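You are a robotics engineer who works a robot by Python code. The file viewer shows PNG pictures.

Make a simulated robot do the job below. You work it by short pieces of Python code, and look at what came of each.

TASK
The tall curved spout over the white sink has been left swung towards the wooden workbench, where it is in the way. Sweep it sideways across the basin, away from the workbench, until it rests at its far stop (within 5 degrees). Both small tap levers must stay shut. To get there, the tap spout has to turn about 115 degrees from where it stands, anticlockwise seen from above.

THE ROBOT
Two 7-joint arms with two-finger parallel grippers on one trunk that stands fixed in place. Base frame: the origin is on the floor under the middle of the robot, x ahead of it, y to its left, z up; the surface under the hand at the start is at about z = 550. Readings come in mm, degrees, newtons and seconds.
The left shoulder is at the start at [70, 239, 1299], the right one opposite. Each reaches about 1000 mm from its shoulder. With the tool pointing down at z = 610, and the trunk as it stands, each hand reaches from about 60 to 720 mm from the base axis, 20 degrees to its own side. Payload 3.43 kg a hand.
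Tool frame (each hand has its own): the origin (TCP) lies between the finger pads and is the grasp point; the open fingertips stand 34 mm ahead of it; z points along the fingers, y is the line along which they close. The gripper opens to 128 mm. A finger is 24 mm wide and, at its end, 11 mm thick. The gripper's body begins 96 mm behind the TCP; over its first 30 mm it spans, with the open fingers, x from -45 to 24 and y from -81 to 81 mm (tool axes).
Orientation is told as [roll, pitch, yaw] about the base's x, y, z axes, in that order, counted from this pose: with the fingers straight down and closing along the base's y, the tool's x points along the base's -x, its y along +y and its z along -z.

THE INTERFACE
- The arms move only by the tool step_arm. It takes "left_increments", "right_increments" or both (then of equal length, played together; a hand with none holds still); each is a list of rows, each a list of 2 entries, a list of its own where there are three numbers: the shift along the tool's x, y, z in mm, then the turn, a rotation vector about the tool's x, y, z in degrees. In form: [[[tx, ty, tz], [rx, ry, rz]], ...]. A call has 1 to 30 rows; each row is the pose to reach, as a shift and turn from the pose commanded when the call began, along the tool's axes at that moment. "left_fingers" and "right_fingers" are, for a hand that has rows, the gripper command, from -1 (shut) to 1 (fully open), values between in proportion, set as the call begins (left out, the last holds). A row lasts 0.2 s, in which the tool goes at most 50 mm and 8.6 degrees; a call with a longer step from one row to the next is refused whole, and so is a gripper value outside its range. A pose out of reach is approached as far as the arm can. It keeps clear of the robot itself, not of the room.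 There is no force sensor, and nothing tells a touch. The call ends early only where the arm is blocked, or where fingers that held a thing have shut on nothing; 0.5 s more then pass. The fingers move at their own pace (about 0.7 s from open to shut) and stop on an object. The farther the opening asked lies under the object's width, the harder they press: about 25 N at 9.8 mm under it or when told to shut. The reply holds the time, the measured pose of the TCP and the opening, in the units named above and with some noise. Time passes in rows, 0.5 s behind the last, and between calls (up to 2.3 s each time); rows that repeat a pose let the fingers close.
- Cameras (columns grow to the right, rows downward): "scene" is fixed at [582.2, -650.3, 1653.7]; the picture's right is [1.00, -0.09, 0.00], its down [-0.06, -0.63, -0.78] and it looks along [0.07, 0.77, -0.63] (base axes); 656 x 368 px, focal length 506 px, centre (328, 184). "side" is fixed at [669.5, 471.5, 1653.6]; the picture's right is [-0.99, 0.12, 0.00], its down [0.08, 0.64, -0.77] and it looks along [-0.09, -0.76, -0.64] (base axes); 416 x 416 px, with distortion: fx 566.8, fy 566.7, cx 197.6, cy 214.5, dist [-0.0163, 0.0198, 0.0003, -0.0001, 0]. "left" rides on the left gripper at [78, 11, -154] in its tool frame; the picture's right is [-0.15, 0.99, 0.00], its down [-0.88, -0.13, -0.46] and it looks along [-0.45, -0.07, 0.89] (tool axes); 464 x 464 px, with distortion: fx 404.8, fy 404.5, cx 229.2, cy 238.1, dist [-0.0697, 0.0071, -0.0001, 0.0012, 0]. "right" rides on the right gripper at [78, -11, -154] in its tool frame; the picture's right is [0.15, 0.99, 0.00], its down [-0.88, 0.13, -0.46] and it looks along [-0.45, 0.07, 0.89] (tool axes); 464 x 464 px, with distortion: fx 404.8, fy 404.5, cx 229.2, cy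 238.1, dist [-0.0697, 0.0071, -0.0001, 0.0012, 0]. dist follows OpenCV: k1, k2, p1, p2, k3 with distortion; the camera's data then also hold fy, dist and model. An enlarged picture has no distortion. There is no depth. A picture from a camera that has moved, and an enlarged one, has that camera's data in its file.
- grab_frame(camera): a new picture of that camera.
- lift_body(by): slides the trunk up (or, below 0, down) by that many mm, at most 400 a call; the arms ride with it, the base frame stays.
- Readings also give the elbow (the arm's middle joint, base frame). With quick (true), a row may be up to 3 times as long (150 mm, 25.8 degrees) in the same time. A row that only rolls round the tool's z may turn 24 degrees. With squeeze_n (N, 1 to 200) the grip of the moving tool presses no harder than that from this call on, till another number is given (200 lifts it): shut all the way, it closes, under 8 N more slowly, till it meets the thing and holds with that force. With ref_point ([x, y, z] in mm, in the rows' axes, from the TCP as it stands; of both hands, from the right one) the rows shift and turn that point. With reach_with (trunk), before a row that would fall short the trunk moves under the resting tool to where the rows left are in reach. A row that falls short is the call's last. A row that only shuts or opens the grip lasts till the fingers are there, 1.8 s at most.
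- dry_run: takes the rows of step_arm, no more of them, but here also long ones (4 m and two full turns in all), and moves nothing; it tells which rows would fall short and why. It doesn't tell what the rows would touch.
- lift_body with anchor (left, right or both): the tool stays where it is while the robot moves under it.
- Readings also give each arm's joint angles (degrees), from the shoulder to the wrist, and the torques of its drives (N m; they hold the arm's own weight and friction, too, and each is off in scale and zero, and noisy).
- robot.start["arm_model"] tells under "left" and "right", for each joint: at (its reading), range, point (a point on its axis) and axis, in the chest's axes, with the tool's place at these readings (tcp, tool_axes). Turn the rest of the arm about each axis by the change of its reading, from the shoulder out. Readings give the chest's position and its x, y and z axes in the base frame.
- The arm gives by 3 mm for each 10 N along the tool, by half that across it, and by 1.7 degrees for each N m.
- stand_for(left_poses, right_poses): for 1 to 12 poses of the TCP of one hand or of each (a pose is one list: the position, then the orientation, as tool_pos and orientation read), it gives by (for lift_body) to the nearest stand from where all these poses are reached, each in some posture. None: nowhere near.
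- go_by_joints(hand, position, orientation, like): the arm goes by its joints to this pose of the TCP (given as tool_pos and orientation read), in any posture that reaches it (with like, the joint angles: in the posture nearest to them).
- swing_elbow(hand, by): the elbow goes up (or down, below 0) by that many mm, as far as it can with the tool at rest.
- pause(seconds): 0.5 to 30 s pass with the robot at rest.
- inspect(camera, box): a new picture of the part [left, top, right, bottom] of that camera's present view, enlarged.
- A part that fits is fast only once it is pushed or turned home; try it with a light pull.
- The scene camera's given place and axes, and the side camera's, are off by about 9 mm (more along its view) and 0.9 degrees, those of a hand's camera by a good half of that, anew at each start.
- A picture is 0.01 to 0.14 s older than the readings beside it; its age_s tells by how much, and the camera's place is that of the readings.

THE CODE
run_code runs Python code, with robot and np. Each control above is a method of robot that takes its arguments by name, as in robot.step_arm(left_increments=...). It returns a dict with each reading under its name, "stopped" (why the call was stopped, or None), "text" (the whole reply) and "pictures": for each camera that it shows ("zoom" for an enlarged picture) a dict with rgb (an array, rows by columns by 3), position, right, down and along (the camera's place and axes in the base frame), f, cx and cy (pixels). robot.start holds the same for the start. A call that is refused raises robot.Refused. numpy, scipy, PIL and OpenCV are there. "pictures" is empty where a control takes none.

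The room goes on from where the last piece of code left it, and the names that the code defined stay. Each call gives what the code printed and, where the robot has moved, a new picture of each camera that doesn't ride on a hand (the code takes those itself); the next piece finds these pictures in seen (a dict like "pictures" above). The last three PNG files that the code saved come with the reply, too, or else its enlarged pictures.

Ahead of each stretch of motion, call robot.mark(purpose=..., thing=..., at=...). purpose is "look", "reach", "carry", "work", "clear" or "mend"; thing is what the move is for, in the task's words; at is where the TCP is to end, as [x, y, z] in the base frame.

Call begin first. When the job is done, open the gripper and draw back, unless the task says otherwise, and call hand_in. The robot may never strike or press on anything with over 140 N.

Request:
begin()

```text
The code runs in /workdir/runs/start0.
time: 0.0
left_tool_pos: [593.1, 170.3, 1231.5]
left_orientation: [0.0, 0.1, 0.0]
left_opening: 127.9
left_joint angles: [96.8, 33.9, -73.0, 99.5, -80.8, 109.3, -112.1]
left_joint torques: [29.13, -0.66, 9.04, -0.57, 0.02, 0.2, 0.03]
left_elbow: [438.5, 454.0, 1350.2]
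right_tool_pos: [490.3, -349.7, 1280.1]
right_orientation: [0.1, 0.1, 0.0]
right_opening: 127.9
right_joint angles: [102.9, 59.2, -70.0, 113.1, -70.3, 115.2, -120.5]
right_joint torques: [19.69, -3.56, 9.28, -1.44, -0.06, 0.12, 0.03]
right_elbow: [307.5, -592.2, 1367.0]
trunk travel left (down, up): [-780.0, 160.0]
chest position: [5.1, -1.0, 1299.3]
chest axes: [[1.0, 0.0, -0.004], [0.0, 1.0, 0.0007], [0.004, -0.0007, 1.0]]
at 0 s; pictures: scene, side
```

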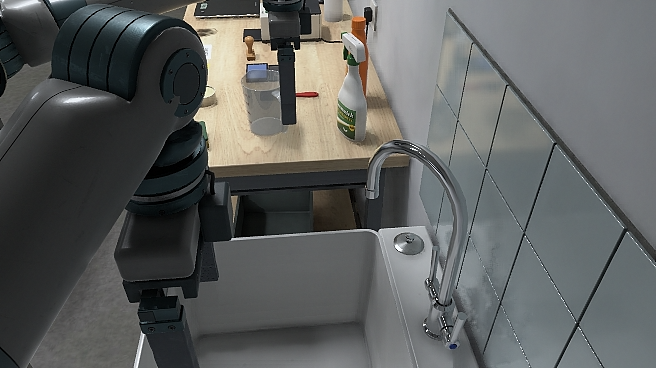

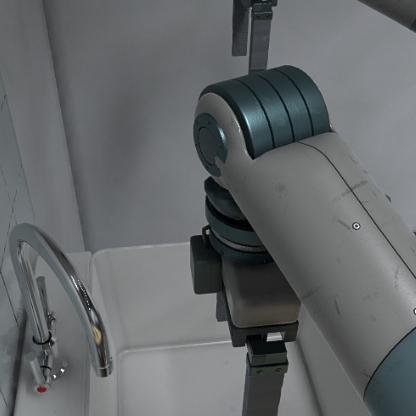

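```python
from PIL import Image
print(robot.start.keys())
for k,v in robot.start['pictures'].items():
    print(k,{a:b for a,b in v.items() if a!='rgb'})
P={}
for c in ['left','right']:
    r=robot.grab_frame(camera=c)
    P[c]=r['pictures'][c]
    print(c,{a:b for a,b in P[c].items() if a!='rgb'})
    Image.fromarray(P[c]['rgb']).resize((928,928),Image.LANCZOS).save(c+'.png')
print(robot.start['arm_model'])
```

```text
dict_keys(['stopped', 'text', 'time', 'left_tool_pos', 'left_orientation', 'left_opening', 'left_joint angles', 'left_joint torques', 'left_elbow', 'right_tool_pos', 'right_orientation', 'right_opening', 'right_joint angles', 'right_joint torques', 'right_elbow', 'trunk travel left (down, up)', 'chest position', 'chest axes', 'pictures', 'arm_model'])
scene {'position': array([ 582.2, -650.3, 1653.7]), 'right': array([ 0.9955, -0.0947,  0.    ]), 'down': array([-0.0597, -0.6282, -0.7757]), 'along': array([ 0.0734,  0.7722, -0.6311]), 'f': 505.5, 'cx': 328.0, 'cy': 184.0, 'age_s': 0.098}
right {'position': array([ 413.5, -360.9, 1434.6]), 'right': array([-0.1461,  0.9892,  0.0017]), 'down': array([0.8809, 0.1293, 0.4553]), 'along': array([ 0.4502,  0.0679, -0.8903]), 'f': 404.8, 'cx': 229.2, 'cy': 238.1, 'fy': 404.5, 'dist': array([-0.0697,  0.0071, -0.0001,  0.0012,  0.    ]), 'model': 'radial', 'age_s': 0.107}
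left {'position': array([ 513.7,  182.5, 1384.1]), 'right': array([1.456e-01, 9.893e-01, 4.000e-04]), 'down': array([ 0.8811, -0.1298,  0.4547]), 'along': array([ 0.4499, -0.0659, -0.8906]), 'f': 404.8, 'cx': 229.2, 'cy': 238.1, 'fy': 404.5, 'dist': array([-0.0697,  0.0071, -0.0001,  0.0012,  0.    ]), 'model': 'radial', 'age_s': 0.098}
side {'position': array([ 669.5,  471.5, 1653.6]), 'right': array([-0.9924,  0.123 ,  0.    ]), 'down': array([ 0.0787,  0.635 , -0.7685]), 'along': array([-0.0945, -0.7626, -0.6399]), 'f': 566.8, 'cx': 197.6, 'cy': 214.5, 'fy': 566.7, 'dist': array([-0.0163,  0.0198,  0.0003, -0.0001,  0.    ]), 'model': 'radial', 'age_s': 0.104}
left {'position': array([ 513.7,  182.5, 1384.1]), 'right': array([1.456e-01, 9.893e-01, 4.000e-04]), 'down': array([ 0.8811, -0.1298,  0.4547]), 'along': array([ 0.4499, -0.0659, -0.8906]), 'f': 404.8, 'cx': 229.2, 'cy': 238.1, 'fy': 404.5, 'dist': array([-0.0697,  0.0071, -0.0001,  0.0012,  0.    ]), 'model': 'radial', 'age_s': 0.098}
right {'position': array([ 413.5, -360.9, 1434.6]), 'right': array([-0.1461,  0.9892,  0.0017]), 'down': array([0.8809, 0.1293, 0.4553]), 'along': array([ 0.4502,  0.0679, -0.8903]), 'f': 404.8, 'cx': 229.2, 'cy': 238.1, 'fy': 404.5, 'dist': array([-0.0697,  0.0071, -0.0001,  0.0012,  0.    ]), 'model': 'radial', 'age_s': 0.107}
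{'left': {'at': [96.75, 33.92, -73.01, 99.47, -80.76, 109.33, -112.06], 'range': [[-66.0, 170.0], [-23.0, 147.0], [-147.0, 147.0], [2.0, 144.0], [-164.0, 164.0], [-115.0, 115.0], [-172.0, 172.0]], 'point': [[64.8, 164.2, 0.5], [64.8, 240.4, 0.5], [170.6, 312.1, 13.4], [433.7, 453.6, 55.1], [500.8, 373.1, 96.2], [581.4, 173.0, 172.7], [581.8, 173.0, 117.7]], 'axis': [[0.0, -1.0, 0.0007], [-0.1216, 0.0007, 0.9926], [-0.8236, -0.5581, -0.1005], [0.2781, -0.2431, -0.9293], [-0.3521, 0.8743, -0.3341], [0.9268, 0.3756, 0.0063], [-0.0071, 0.0006, 1.0]], 'slides': [False, False, False, False, False, False, False], 'tcp': [583.1, 172.9, -63.3], 'tool_axes': [[-1.0, -0.0001, -0.0071], [-0.0001, 1.0, -0.0006], [0.0071, -0.0006, -1.0]]}, 'right': {'at': [102.93, 59.23, -70.05, 113.09, -70.33, 115.19, -120.48], 'range': [[-66.0, 170.0], [-23.0, 147.0], [-147.0, 147.0], [2.0, 144.0], [-164.0, 164.0], [-115.0, 115.0], [-172.0, 172.0]], 'point': [[64.8, -162.4, 0.7], [64.8, -238.5, 0.8], [128.8, -348.9, 15.8], [301.3, -590.9, 67.8], [374.5, -526.5, 124.1], [479.0, -348.1, 222.2], [479.4, -348.1, 167.2]], 'axis': [[0.0, -1.0, 0.0007], [0.2276, -0.0007, -0.9737], [0.4981, -0.8592, 0.1171], [-0.4995, -0.174, 0.8487], [0.4566, 0.7796, 0.4286], [-0.8614, 0.5079, -0.0063], [0.0071, -0.0004, -1.0]], 'slides': [False, False, False, False, False, False, False], 'tcp': [480.7, -348.2, -13.8], 'tool_axes': [[-1.0, 0.0008, -0.0071], [0.0008, 1.0, -0.0004], [0.0071, -0.0004, -1.0]]}}
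at 0 s; pictures: left.png, right.png
```

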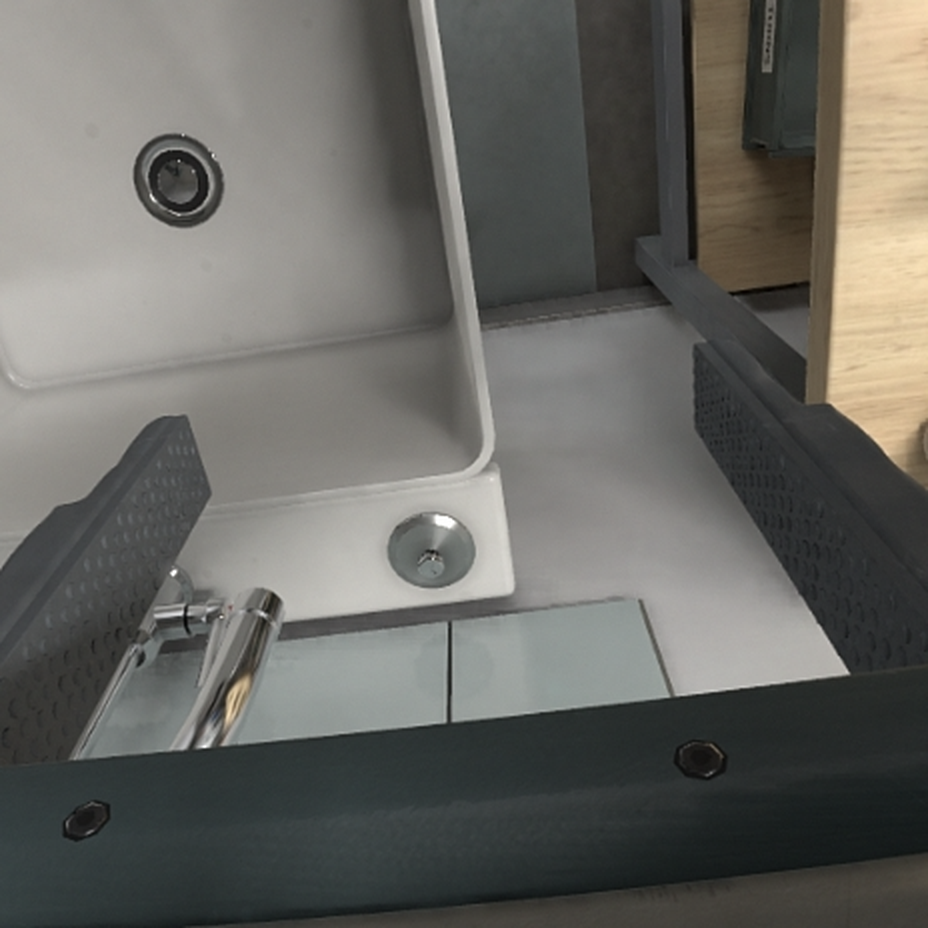

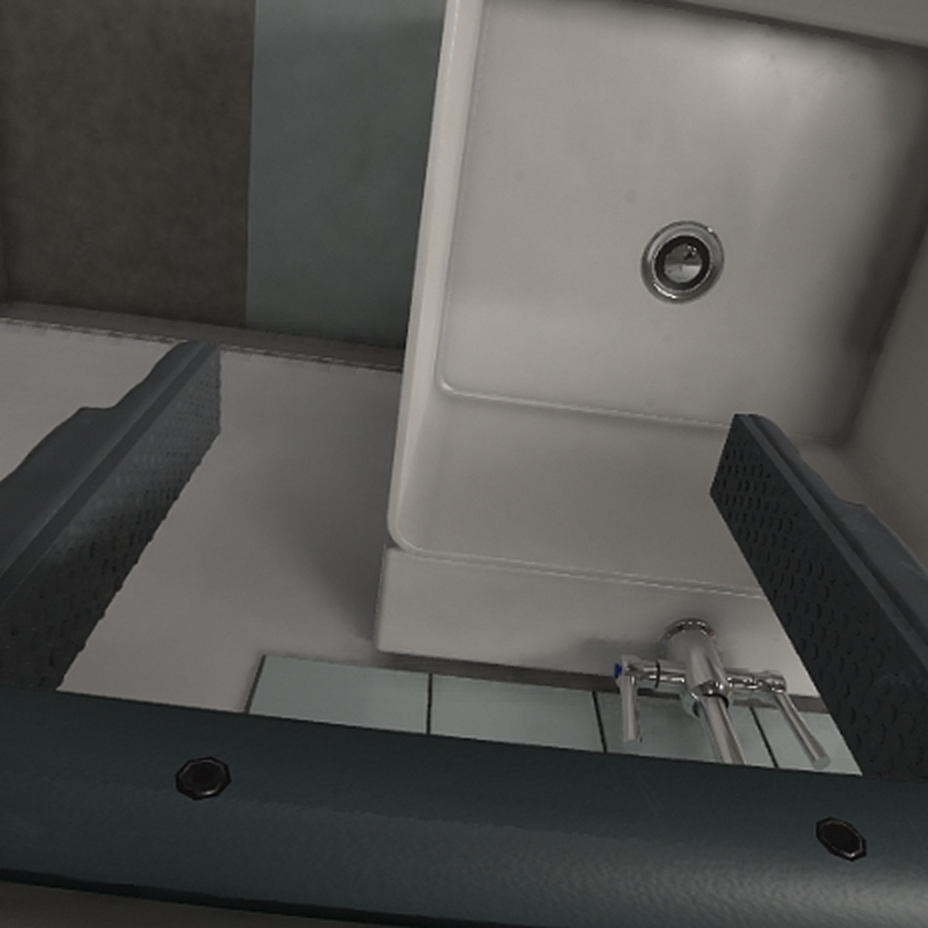

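```python
z1=robot.inspect(camera='scene',box=[310,128,550,368])['pictures']['zoom']
z2=robot.inspect(camera='side',box=[0,206,210,416])['pictures']['zoom']
for z in (z1,z2): print(z['rgb'].shape,{a:b for a,b in z.items() if a!='rgb'})
```

```text
(368, 656, 3) {'position': array([ 582.2, -650.3, 1653.7]), 'right': array([ 0.9955, -0.0947,  0.    ]), 'down': array([-0.0597, -0.6282, -0.7757]), 'along': array([ 0.0734,  0.7722, -0.6311]), 'f': 775.2, 'cx': 171.6, 'cy': 85.9, 'age_s': 0.098}
(416, 416, 3) {'position': array([ 669.5,  471.5, 1653.6]), 'right': array([-0.9924,  0.123 ,  0.    ]), 'down': array([ 0.0787,  0.635 , -0.7685]), 'along': array([-0.0945, -0.7626, -0.6399]), 'f': 1120.1, 'cx': 391.3, 'cy': 16.7, 'age_s': 0.104}
at 0 s; pictures: 004_zoom.png, 005_zoom.png
```

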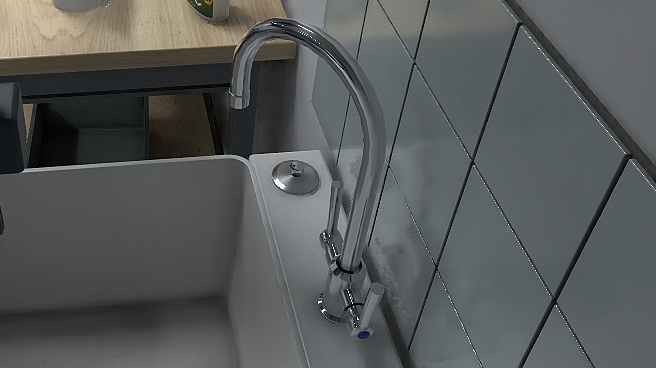

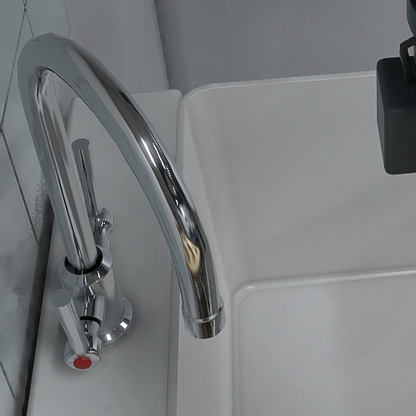

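```python
import cv2
def save(p,name,s=2):
    Image.fromarray(p['rgb']).resize((p['rgb'].shape[1]*s,p['rgb'].shape[0]*s),Image.LANCZOS).save(name)
za=robot.inspect(camera='scene',box=[340,130,500,220])['pictures']['zoom']
zb=robot.inspect(camera='scene',box=[360,265,520,355])['pictures']['zoom']
zc=robot.inspect(camera='side',box=[0,215,190,405])['pictures']['zoom']
for z,n in ((za,'za'),(zb,'zb'),(zc,'zc')):
    print(z['rgb'].shape,z['f'],z['cx'],z['cy']); save(z,n+'.png')
```

```text
(368, 656, 3) 2067.1 -48.2 220.8
(368, 656, 3) 2067.1 -130.0 -331.2
(416, 416, 3) 1237.5 432.5 -1.1
at 0 s; pictures: za.png, zb.png, zc.png
```

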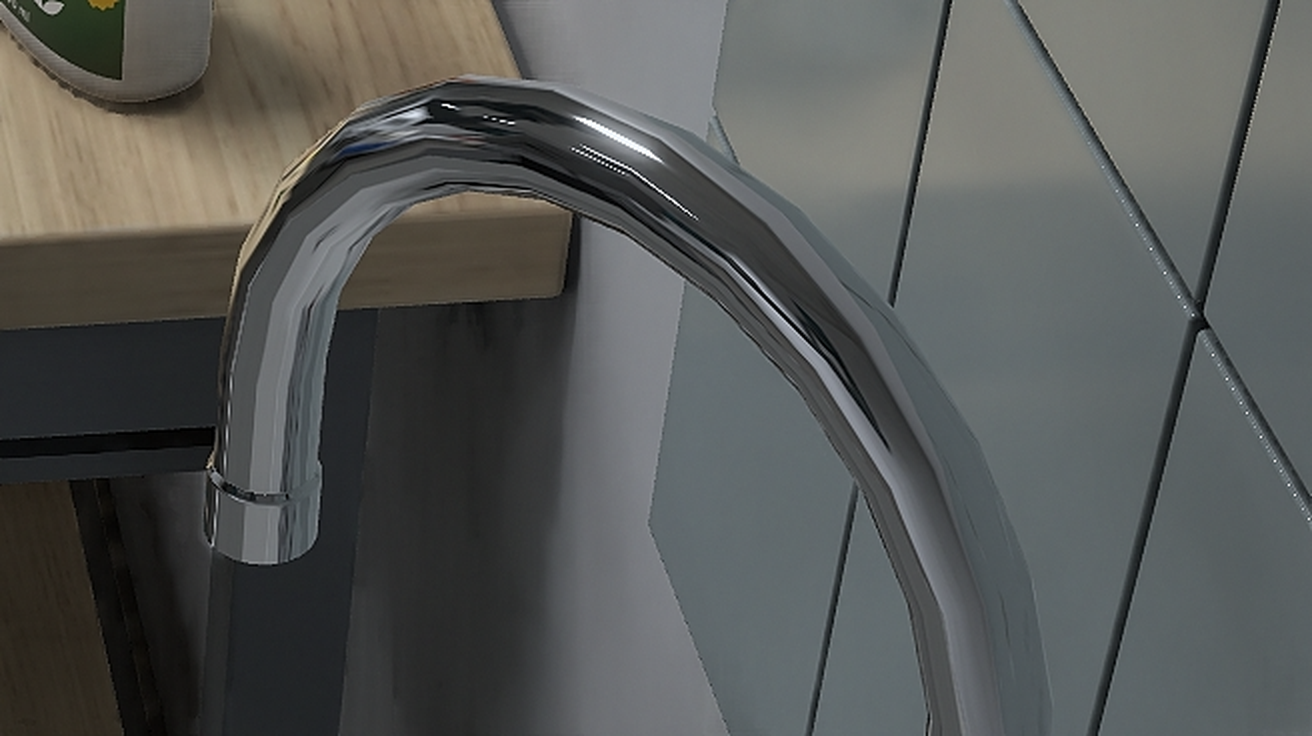

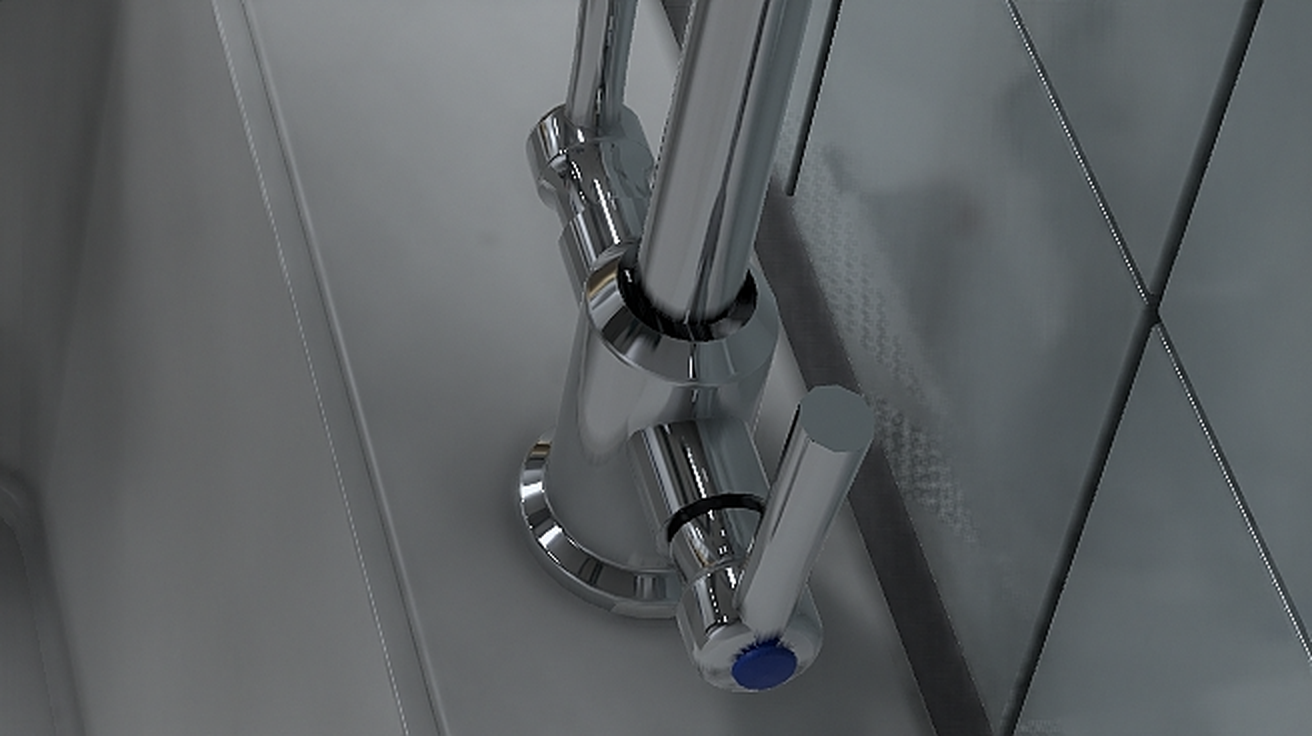

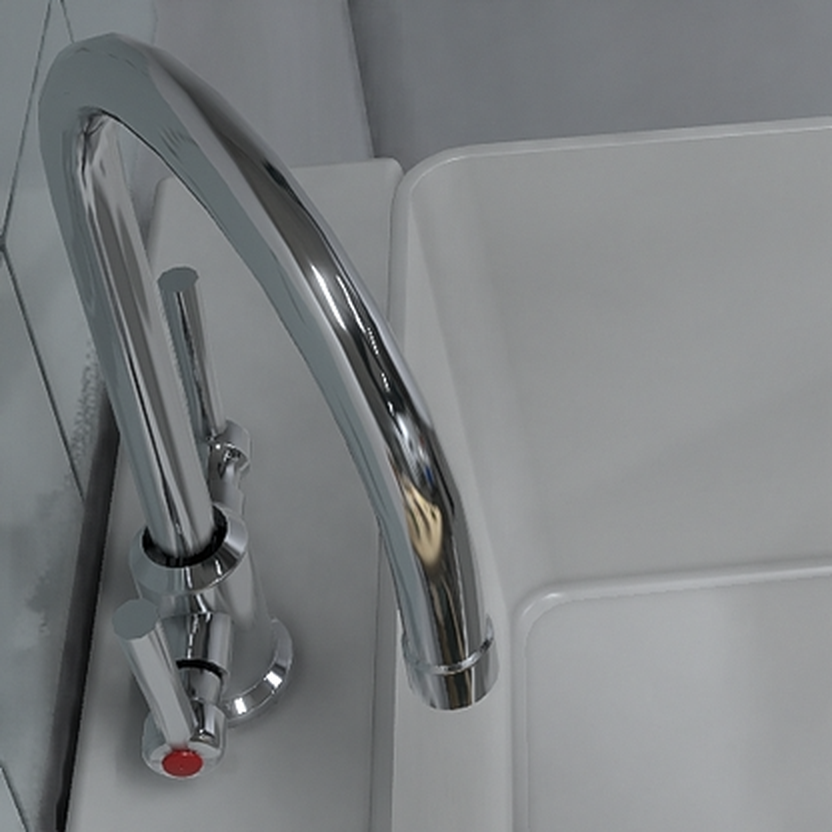

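```python
zl=robot.inspect(camera='left',box=[20,250,170,400])['pictures']['zoom']
zr=robot.inspect(camera='right',box=[290,270,430,410])['pictures']['zoom']
for z,n in ((zl,'zl'),(zr,'zr')):
    print(z['rgb'].shape,{a:b for a,b in z.items() if a!='rgb'}); save(z,n+'.png')
```

```text
(464, 464, 3) {'position': array([ 513.7,  182.5, 1384.1]), 'right': array([1.456e-01, 9.893e-01, 4.000e-04]), 'down': array([ 0.8811, -0.1298,  0.4547]), 'along': array([ 0.4499, -0.0659, -0.8906]), 'f': 1196.6, 'cx': 639.2, 'cy': -33.1, 'age_s': 0.098}
(464, 464, 3) {'position': array([ 413.5, -360.9, 1434.6]), 'right': array([-0.1461,  0.9892,  0.0017]), 'down': array([0.8809, 0.1293, 0.4553]), 'along': array([ 0.4502,  0.0679, -0.8903]), 'f': 1289.1, 'cx': -194.0, 'cy': -101.1, 'age_s': 0.107}
at 0 s; pictures: zl.png, zr.png
```

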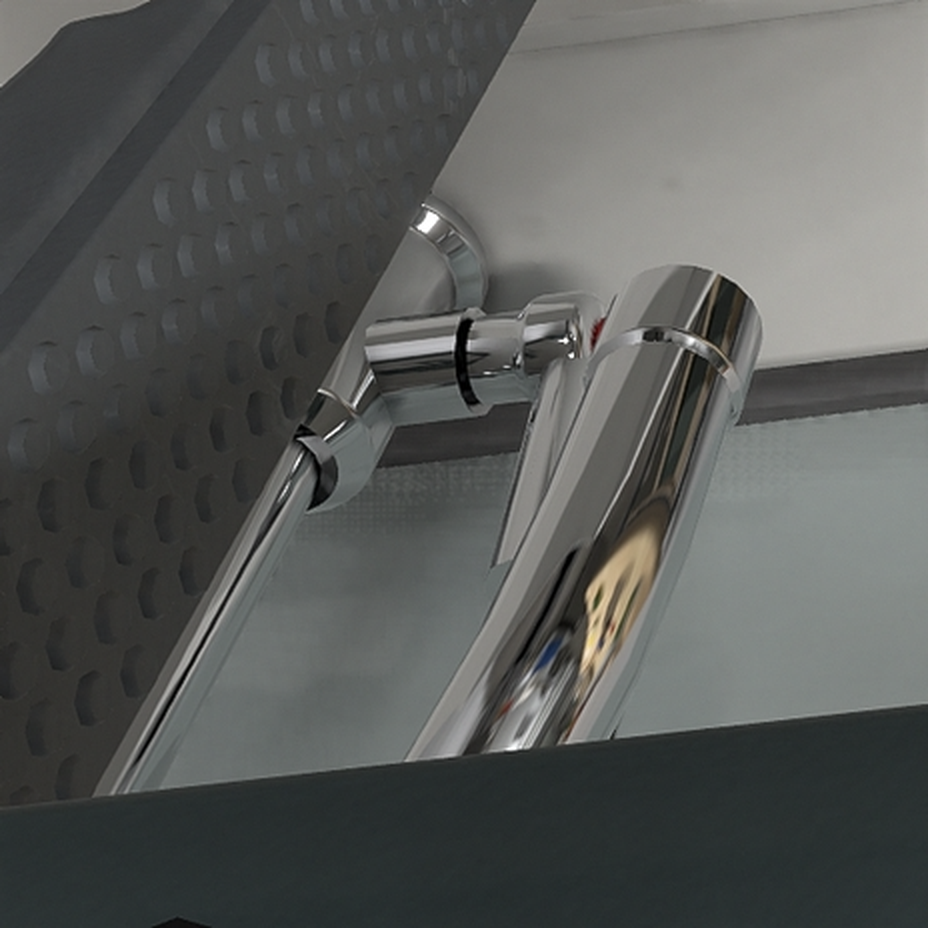

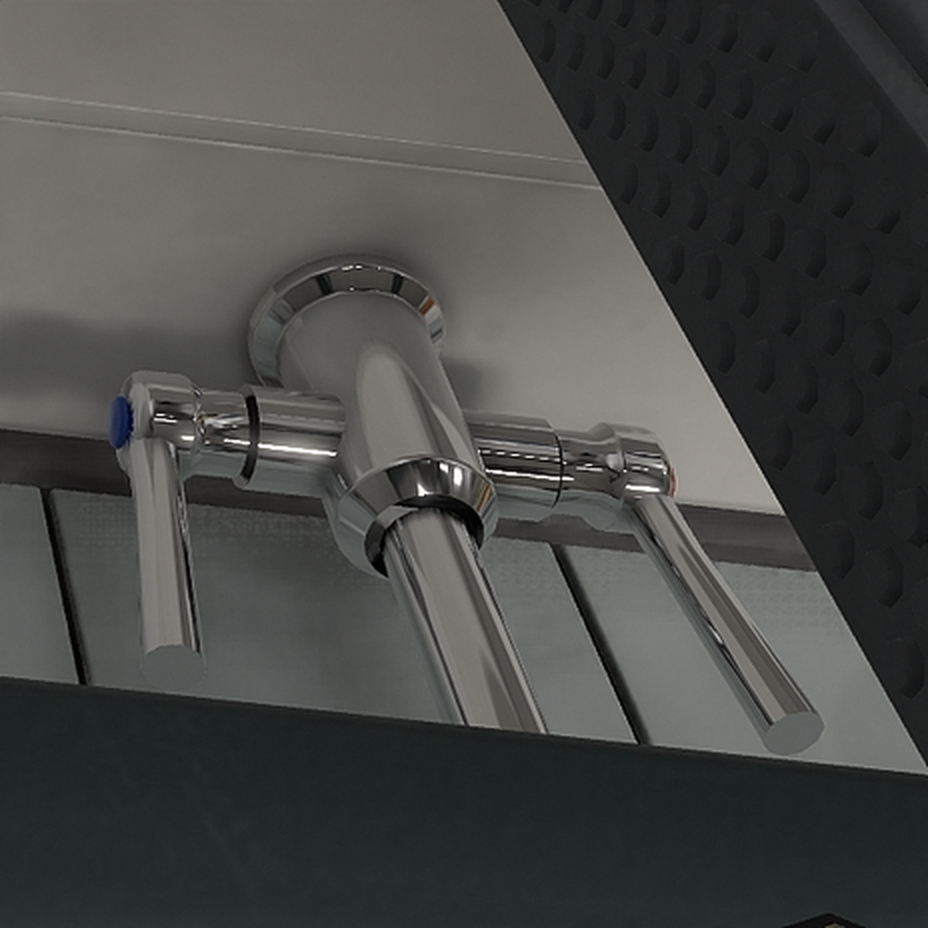

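```python
from scipy.optimize import least_squares
from scipy.spatial.transform import Rotation as Rot
def camR(p): return np.array([p['right'],p['down'],p['along']])
def proj(p,X,d=None):
    R=camR(p); c=np.array(p['position'],float)
    X=np.atleast_2d(X)
    q=(X-c)@R.T
    if d is not None:
        q=Rot.from_rotvec(np.radians(d[3:])).apply(q-d[:3])
    x=q[:,0]/q[:,2]; y=q[:,1]/q[:,2]
    if 'dist' in p:
        k1,k2,p1,p2,k3=p['dist']; r2=x*x+y*y; s=1+k1*r2+k2*r2**2+k3*r2**3
        x,y=x*s+2*p1*x*y+p2*(r2+2*x*x), y*s+p1*(r2+2*y*y)+2*p2*x*y
    return np.c_[p['f']*x+p['cx'],p.get('fy',p['f'])*y+p['cy']]
S0=robot.start['pictures']
obs={
 'collar':[('scene',zb,(687/2,285/2)),('side',zc,(184/2,535/2)),('right',zr,(424/2,540/2))],
 'bluetop':[('scene',zb,(836/2,418/2)),('side',zc,(178/2,279/2)),('right',zr,(173/2,669/2))],
 'redtop':[('scene',z1,(337,184)),('side',zc,(135/2,619/2)),('right',zr,(793/2,733/2))],
 'bluecap':[('scene',zb,(764/2,665/2)),('right',zr,(119/2,422/2))],
 'redcap':[('side',zc,(182/2,763/2)),('left',zl,(600/2,337/2))],
 'ring':[('scene',za,(264/2,468/2)),('side',zc,(448/2,637/2)),('left',zl,(665/2,388/2))],
 'plug':[('scene',z1,(296,165)),('left',P['left'],(430/2,567/2))],
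 'drain':[('right',P['right'],(682/2,262/2)),('left',P['left'],(179/2,181/2))],
 'tilecorner':[('scene',za,(650/2,526/2)),('left',P['left'],(640/2,600/2))],
 'ledgeR':[('side',zc,(163/2,178/2)),('right',P['right'],(378/2,650/2))],
 'ledgeRf':[('side',zc,(398/2,159/2)),('right',P['right'],(386/2,548/2))],
 'ledgeL':[('scene',z1,(321,150)),('left',P['left'],(514/2,594/2))],
 'ledgeLf':[('scene',z1,(249,155)),('left',P['left'],(498/2,465/2))],
}
def tri(o,D=None):
    f=lambda X: np.concatenate([(proj(p,X,None if D is None else D[c])[0]-uv)/p['f']*1000 for c,p,uv in o])
    r=least_squares(f,[750,0,900]); return r.x,r.fun
for k,o in obs.items():
    X,e=tri(o); print(k,X.round(1),e.round(1))
cams=['scene','side','left','right']; names=list(obs)
sig={'scene':[5,5,8,.55,.55,.55],'side':[5,5,8,.55,.55,.55],'left':[3,3,4,.3,.3,.3],'right':[3,3,4,.3,.3,.3]}
def F(v):
    D={c:v[6*i:6*i+6] for i,c in enumerate(cams)}
    r=[D[c]/np.array(sig[c]) for c in cams]
    for j,k in enumerate(names):
        X=v[24+3*j:27+3*j]
        s=3 if k.startswith('ledge') else 1.5
        for c,p,uv in obs[k]: r.append((proj(p,X,D[c])[0]-uv)/p['f']*1000/s)
    return np.concatenate(r)
v0=np.r_[np.zeros(24),np.concatenate([tri(obs[k])[0] for k in names])]
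r=least_squares(F,v0); v=r.x
D={c:v[6*i:6*i+6] for i,c in enumerate(cams)}
print({c:d.round(2) for c,d in D.items()})
PT={}
for k in names:
    X,e=tri(obs[k],D); PT[k]=X; print(k,X.round(1),e.round(1))
d=PT['ring']-PT['collar']; print(np.hypot(*d[:2]),np.degrees(np.arctan2(d[1],d[0])))
```

```text
collar [ 837.8 -100.7  945.1] [ -1.7 -16.7   3.5   5.4 -13.1  -1.6]
bluetop [ 838.8 -174.9  996.7] [ -2.3 -16.8   1.8   6.4 -13.8  -2.4]
redtop [836.5 -26.1 999.2] [ -1.  -16.6   5.    4.7 -11.   -0.5]
bluecap [ 852.5 -161.3  887.2] [  5.1 -13.3  -7.1  -8.3]
redcap [840.5 -34.2 908.4] [ 2.   3.9 -2.1  2.1]
ring [ 734.2   49.4 1076.2] [ 5.6 -7.1 -0.9  5.6 -4.5 -2.7]
plug [838.5 112.6 878.1] [ 6.2 -4.5 -1.5 -3.9]
drain [565.5 -97.3 571. ] [-1.4  3.9  0.  -3.7]
tilecorner [902.  268.4 863.5] [ 7.3 -6.8 -1.9 -4.7]
ledgeR [ 880.1 -363.9  873.8] [ 4.4  3.7 -1.8  3.2]
ledgeRf [ 775.3 -367.8  870.5] [ 4.6  3.2 -1.6  2.9]
ledgeL [893.1 170.9 848. ] [ 6.1 -5.  -1.6 -4.1]
ledgeLf [781.4 172.8 841.5] [ 3.6 -2.2 -0.7 -2.1]
{'scene': array([-0.39, -3.46,  5.85, -0.78, -0.04, -0.07]), 'side': array([ 2.04,  0.14, -0.16,  0.17, -0.  ,  0.35]), 'left': array([ 0.7 ,  0.15, -0.38, -0.1 ,  0.05, -0.01]), 'right': array([-2.32, -0.09,  1.28,  0.09,  0.28, -0.04])}
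collar [837.4 -99.3 947.3] [-0.2 -0.3 -0.2  0.  -0.2 -0.1]
bluetop [ 837.7 -173.5  999.8] [-0.7 -0.4 -0.7  0.  -0.5 -0.1]
redtop [836.9 -25.5 999.4] [ 0.7  0.7  0.4 -0.1  0.6  0. ]
bluecap [ 838.4 -170.7  914.5] [ 0.1 -0.2 -0.1 -0.1]
redcap [838.5 -32.5 908.2] [ 0.2  0.3 -0.2  0.2]
ring [ 729.4   54.6 1084.1] [ 0.3  0.1  0.3 -0.2  0.2  0. ]
plug [829.6 115.7 895.1] [-0.1  0.1  0.   0.1]
drain [ 567.  -100.9  562.5] [-0.1  0.4  0.  -0.4]
tilecorner [890.5 266.4 882. ] [ 0.7 -0.6 -0.2 -0.4]
ledgeR [ 883.8 -368.5  867.8] [ 0.  0. -0.  0.]
ledgeRf [ 778.6 -372.4  864.4] [ 0.2  0.1 -0.1  0.1]
ledgeL [882.7 172.2 866. ] [-0.3  0.2  0.1  0.2]
ledgeLf [772.6 173.9 862.2] [-2.6  1.6  0.5  1.5]
187.99940604203059 125.04441364549184
at 0 s; pictures: none, as the robot has not moved
```

```python
AX=np.array([837.4,-99.4]); TH0=125.0
def ray(p,uv,d=None):
    q=np.array([(uv[0]-p['cx'])/p['f'],(uv[1]-p['cy'])/p.get('fy',p['f']),1.])
    if 'dist' in p:
        K=np.array([[p['f'],0,p['cx']],[0,p['fy'],p['cy']],[0,0,1.]])
        q[:2]=cv2.undistortPoints(np.array([[uv]],float),K,np.array(p['dist'],float))[0,0]
    R=camR(p); c=np.array(p['position'],float)
    if d is not None:
        q=Rot.from_rotvec(np.radians(d[3:])).inv().apply(q); c=c+d[:3]@R
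    w=q@R
    return c,w/np.linalg.norm(w)
def curve(par,th,n=200):
    Ra,zc_,a_end,L=par
    u=np.array([np.cos(np.radians(th)),np.sin(np.radians(th))])
    pts=[(0,z) for z in np.linspace(947,zc_,n//2)]
    for a in np.radians(np.linspace(0,a_end,n)): pts.append((Ra-Ra*np.cos(a),zc_+Ra*np.sin(a)))
    e=np.array(pts[-1]); t=np.array([np.sin(a),np.cos(a)])
    for s in np.linspace(0,L,n//5): pts.append(tuple(e+s*t))
    pts=np.array(pts)
    return np.c_[AX+pts[:,:1]*u,pts[:,1]]
edge_a=[(217,440),(236,270),(275,190),(355,112),(460,77),(570,86),(690,134),(800,208),(893,310),(978,440),(1035,590),(1053,715),(928,715),(908,600),(860,488),(795,385),(715,298),(630,238),(550,203),(470,192),(415,203),(372,240),(340,298),(322,440)]
edge_b=[(696,0),(813,0),(643,230),(755,240)]
edge_c=[(40,105),(50,65),(110,33),(155,47),(215,88),(275,155),(340,245),(400,348),(445,440),(472,530),(485,610),(402,620),(380,525),(350,450),(310,365),(260,280),(205,205),(160,157),(120,120),(135,200),(48,190),(80,300),(145,510),(208,490)]
def rays(): return [ray(za,np.array(e)/2,D['scene']) for e in edge_a]+[ray(zb,np.array(e)/2,D['scene']) for e in edge_b]+[ray(zc,np.array(e)/2,D['side']) for e in edge_c]
RS=rays()
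def G(v):
    C=curve([v[0],v[1],v[4],40],v[3],800); out=[]
    for c,w in RS:
        out.append(np.linalg.norm(np.cross(C-c,w),axis=1).min()-v[2])
    return np.array(out)
r=least_squares(G,[94,1110,12,125,175],diff_step=1e-4); print(r.x.round(1),r.fun.round(1))
SP=r.x
def overlay(p,d,C,name,s=2):
    im=cv2.resize(p['rgb'],None,fx=s,fy=s,interpolation=cv2.INTER_CUBIC).copy()
    for u in proj(p,C,d)*s: cv2.circle(im,(int(u[0]),int(u[1])),1,(255,0,0),-1)
    Image.fromarray(im).save(name)
C=curve([SP[0],SP[1],SP[4],40],SP[3])
overlay(z1,D['scene'],C,'o1.png'); overlay(zc,D['side'],C,'o2.png'); overlay(zl,D['left'],C,'o3.png')
```

```text
[  93.6 1116.2   11.1  124.9  177.9] [ 0.2  0.7 -0.1 -0.3 -0.1 -0.2 -0.   0.8  0.6  1.   1.   1.  -0.9 -1.
 -0.6 -0.7 -0.6  0.   0.4  0.5 -0.1  0.2 -0.2  0.4 -1.   0.8 -0.   0.5
 -0.4 -0.3 -0.8 -1.2 -0.5 -0.8 -0.5 -0.2  0.7  0.5  0.1 -0.2 -0.4 -0.1
 -0.4 -0.4  0.   0.8  0.5  1.2  0.5  0.4 -1.   0.6]
at 0 s; pictures: o1.png, o2.png, o3.png
```

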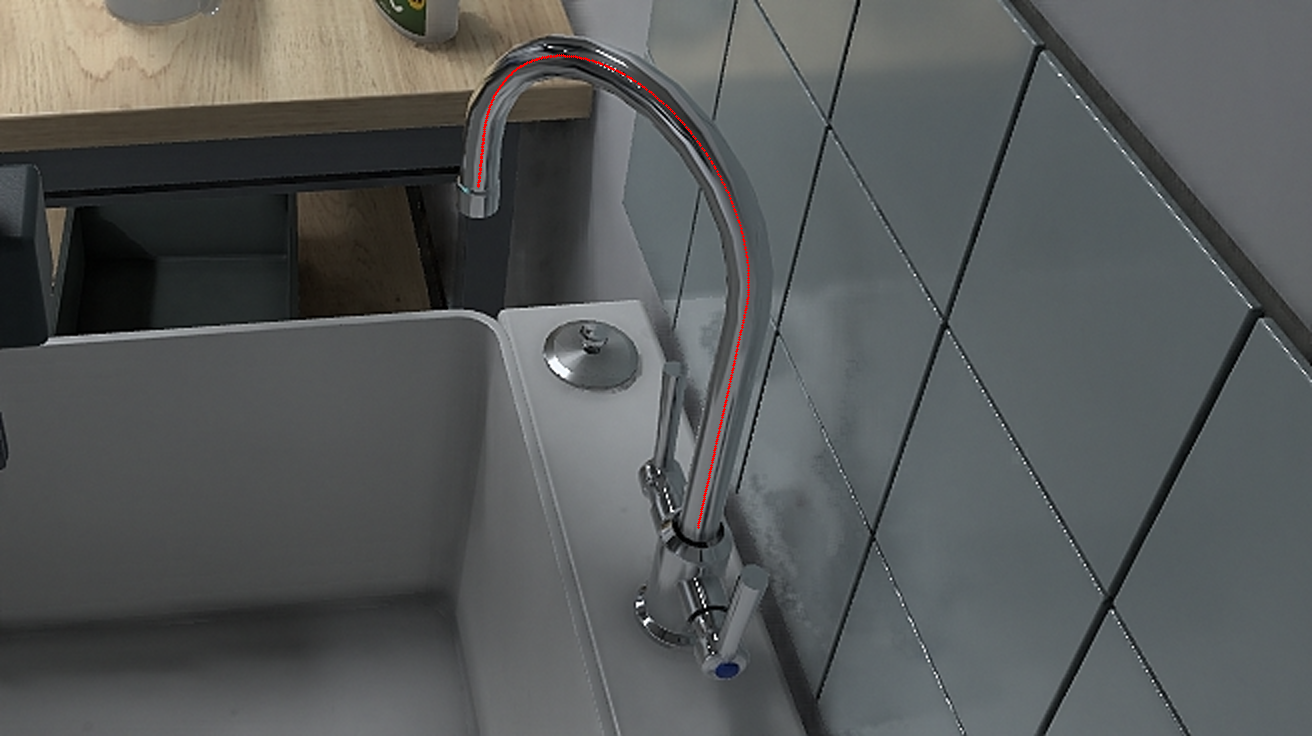

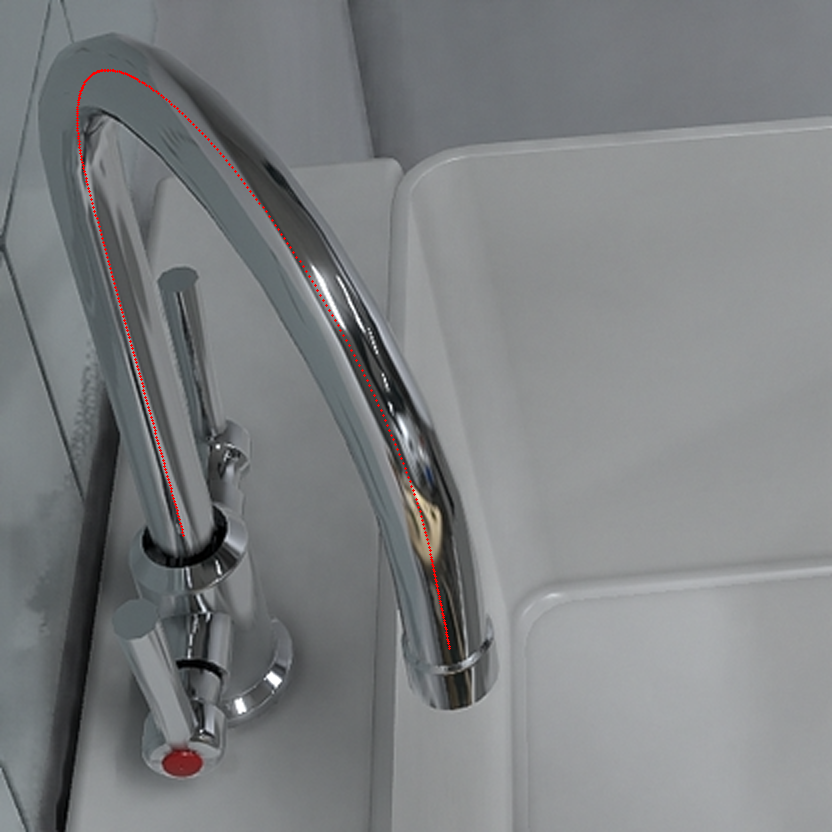

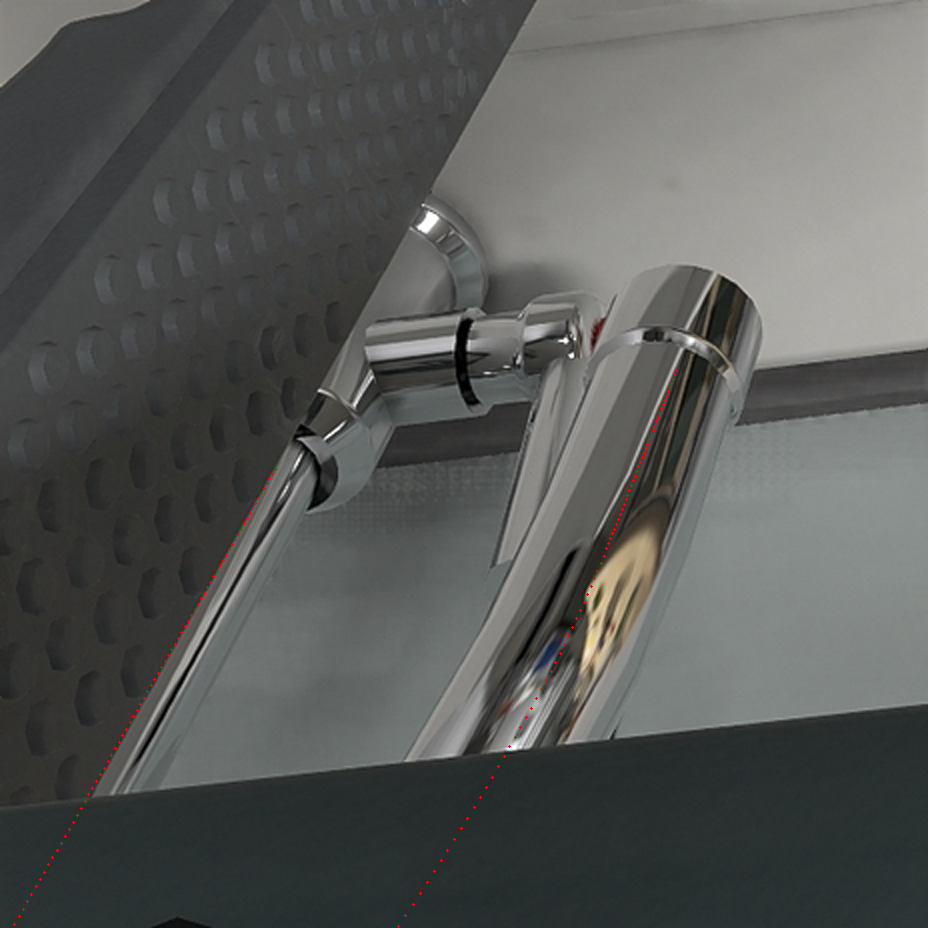

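```python
R0=np.diag([-1.,1,-1])
def ori2R(o): return Rot.from_euler('xyz',o,degrees=True).as_matrix()@R0
def R2ori(R): return Rot.from_matrix(R@R0.T).as_euler('xyz',degrees=True)
st=robot.start
pL=np.array(st['left_tool_pos']); RL=ori2R(st['left_orientation'])
for uv in [(187,417),(165,417),(140,432),(118,465),(95,490),(78,503),(55,506),(30,535),(0,570),(708,341),(735,342),(760,368),(803,403),(828,404),(860,428),(900,470),(927,490)]:
    c,w=ray(P['left'],np.array(uv)/2,D['left'])
    c=RL.T@(c-pL); w=RL.T@w
    t=(12-c[0])/w[0]; print(uv,(c+t*w).round(1))
a=robot.inspect(camera='side',box=[170,220,366,416])['pictures']['zoom']; save(a,'a.png')
b=robot.inspect(camera='scene',box=[170,0,410,135])['pictures']['zoom']; save(b,'b.png')
c=robot.inspect(camera='side',box=[205,0,295,90])['pictures']['zoom']; save(c,'c.png')
```

```text
(187, 417) [ 12.  -66.1  33.5]
(165, 417) [ 12.  -72.7  35.8]
(140, 432) [ 12.  -76.5  27.7]
(118, 465) [ 12.  -74.8   8.8]
(95, 490) [ 12.  -75.3  -3.1]
(78, 503) [ 12.  -76.9  -8.4]
(55, 506) [ 12.  -82.1  -8.4]
(30, 535) [ 12.  -81.9 -20.1]
(0, 570) [ 12.  -81.7 -32.5]
(708, 341) [12.  64.1 35.7]
(735, 342) [12.  69.7 32.4]
(760, 368) [12.  69.5 14. ]
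(803, 403) [12. 71. -7.]
(828, 404) [12.  75.1 -9. ]
(860, 428) [ 12.   76.1 -20.8]
(900, 470) [ 12.   75.4 -37.6]
(927, 490) [ 12.   76.2 -44.7]
at 0 s; pictures: a.png, b.png, c.png
```

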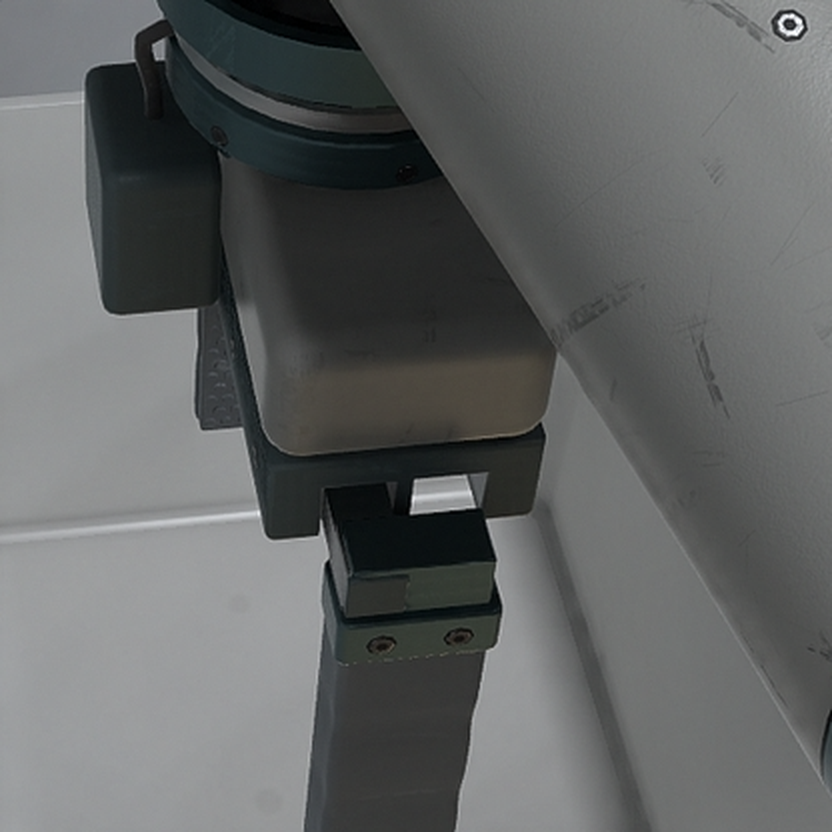

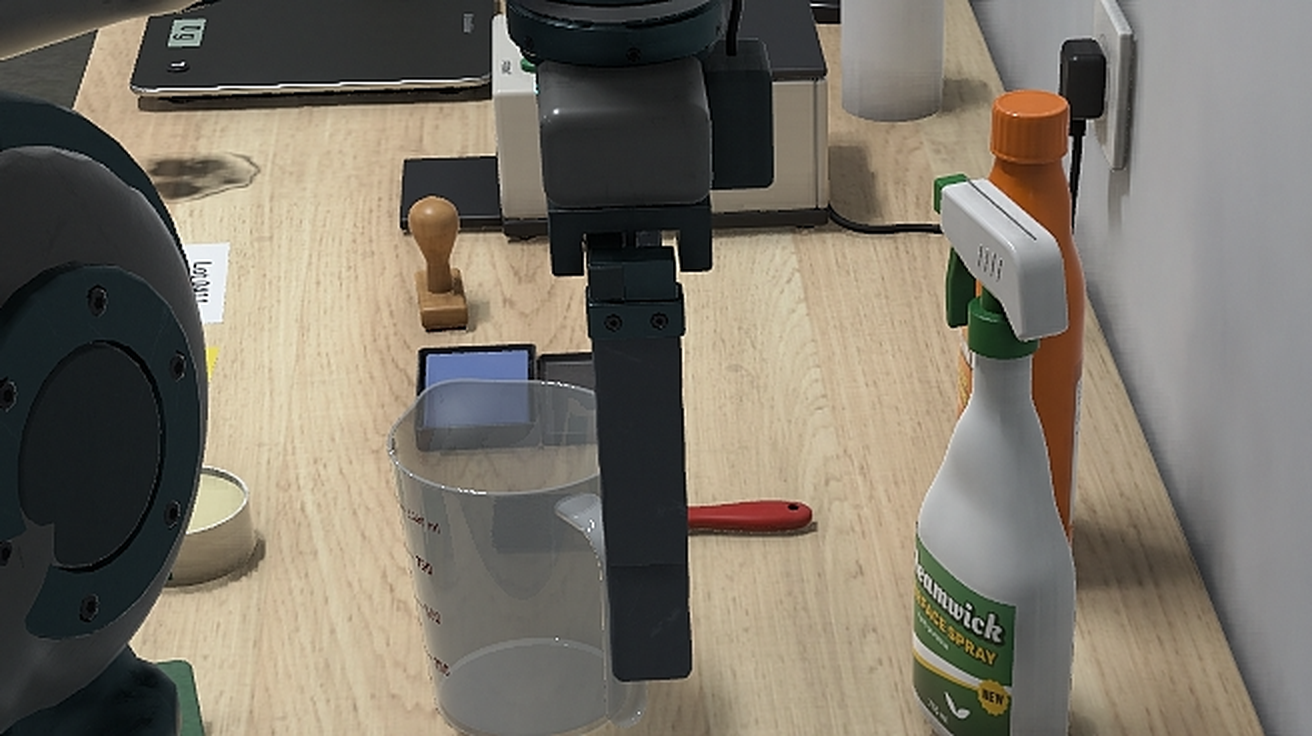

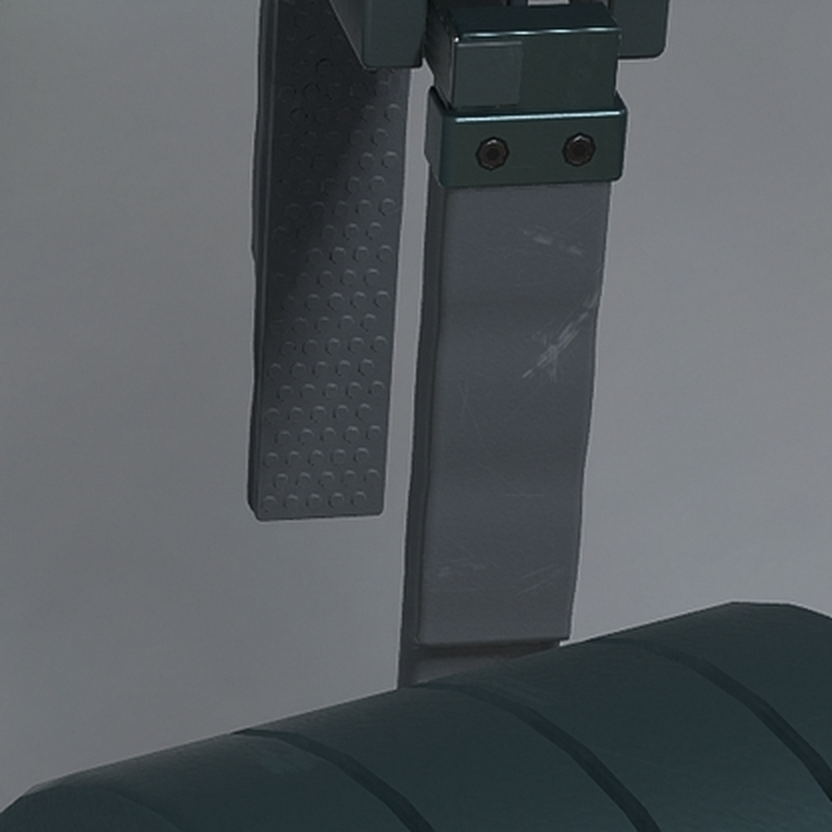

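```python
from scipy.optimize import brentq
from scipy.spatial.transform import Slerp
PAR=[SP[0],SP[1],SP[4],48]; RT=11.1
def uvec(a): return np.array([np.cos(np.radians(a)),np.sin(np.radians(a)),0])
def Rtool(th):
    s=(th-125)/115
    yaw=-10+55*s; tilt=20+5*s; b=-20
    return Rot.from_rotvec(np.radians(tilt)*uvec(b-90)).as_matrix()@Rot.from_euler('z',yaw,degrees=True).as_matrix()@R0
BOX=[((-12,-10.5,-8),(12,10.5,34)),((-12,-15,-96),(12,15,-8))]
BODY=[((-45,-81,-126),(24,81,-96)),((-60,-81,-240),(110,81,-126))]
def gap(p,R,th,boxes=BOX):
    q=(curve(PAR,th,400)-p)@R; best=(1e9,None)
    for lo,hi in boxes:
        cl=np.clip(q,lo,hi); d=np.linalg.norm(q-cl,axis=1); i=d.argmin()
        if d[i]<best[0]: best=(d[i],cl[i])
    return best[0]-RT,best[1]
RC=152.; ZC=SP[1]+np.sqrt(SP[0]**2-(RC-SP[0])**2)
def pose(th,g=0.):
    R=Rtool(th); c=np.r_[AX,ZC]+RC*uvec(th); t=uvec(th+90)
    z=R[:,2]; n=t-(t@z)*z; n/=np.linalg.norm(n)
    f=lambda o: c-o*n-10*z
    o=brentq(lambda o: gap(f(o),R,th)[0]-g,12,90)
    return f(o),R
for th in [125,140,160,180,200,220,240,245]:
    p,R=pose(th); w=p-236*R[:,2]
    print(th,p.round(0),R2ori(R).round(0),gap(p,R,th)[1].round(0),'body',round(gap(p,R,th,BODY)[0]),'wrist',w.round(0),round(np.linalg.norm(w-[70,239,1299])))
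def rows(p0,Rr,poses):
    return [[(Rr.T@(p-p0)).round(2).tolist(),np.degrees(Rot.from_matrix(Rr.T@R).as_rotvec()).round(3).tolist()] for p,R in poses]
pp,Rp=pose(125,15); print(pp)
def smooth(n): 
    u=np.arange(1,n+1)/n; return u*u*(3-2*u)
sl=Slerp([0,1],Rot.from_matrix([RL,Rp]))
ctl=np.array([745,135,1215.])
appr=[((1-s)**2*pL+2*s*(1-s)*ctl+s*s*pp,sl(s).as_matrix()) for s in smooth(11)]
for p,R in appr: print(p.round(0),round(gap(p,R,125)[0]))
sw=[pose(t) for t in np.linspace(125,245,17)]
print(robot.dry_run(left_increments=rows(pL,RL,appr+sw))['text'])
```

```text
125 [ 768.   43. 1204.] [ -4. -20.  -9.] [ 12. -10.  10.] body 88 wrist [ 692.   70. 1426.] 657
140 [ 734.   20. 1202.] [ -6. -20.  -2.] [ 12. -10.  11.] body 90 wrist [ 656.   49. 1423.] 628
160 [ 700.  -22. 1199.] [-10. -19.   8.] [ 12. -10.  12.] body 91 wrist [ 619.    8. 1418.] 607
180 [ 683.  -73. 1195.] [-14. -18.  18.] [ 12. -10.  13.] body 91 wrist [ 599.  -42. 1414.] 610
200 [ 685. -127. 1193.] [-17. -16.  28.] [ 12. -10.  15.] body 89 wrist [ 597.  -95. 1409.] 634
220 [ 704. -177. 1190.] [-20. -13.  38.] [ 12. -10.  19.] body 86 wrist [ 613. -144. 1405.] 673
240 [ 739. -218. 1188.] [-23. -10.  47.] [ 12. -10.  26.] body 81 wrist [ 645. -184. 1402.] 721
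245 [ 749. -226. 1188.] [-23.  -9.  49.] [ 12. -10.  28.] body 79 wrist [ 655. -191. 1401.] 733
[ 779.33645358   51.7906894  1206.57934145]
[ 600.  169. 1231.] 159
[ 619.  164. 1229.] 141
[ 645.  156. 1226.] 118
[ 674.  145. 1222.] 92
[ 702.  131. 1219.] 69
[ 728.  115. 1215.] 50
[ 748.   97. 1212.] 34
[ 763.   81. 1210.] 23
[ 772.   66. 1208.] 20
[ 778.   56. 1207.] 16
[ 779.   52. 1207.] 15
every row is in reach
at 0 s; pictures: scene, side
```

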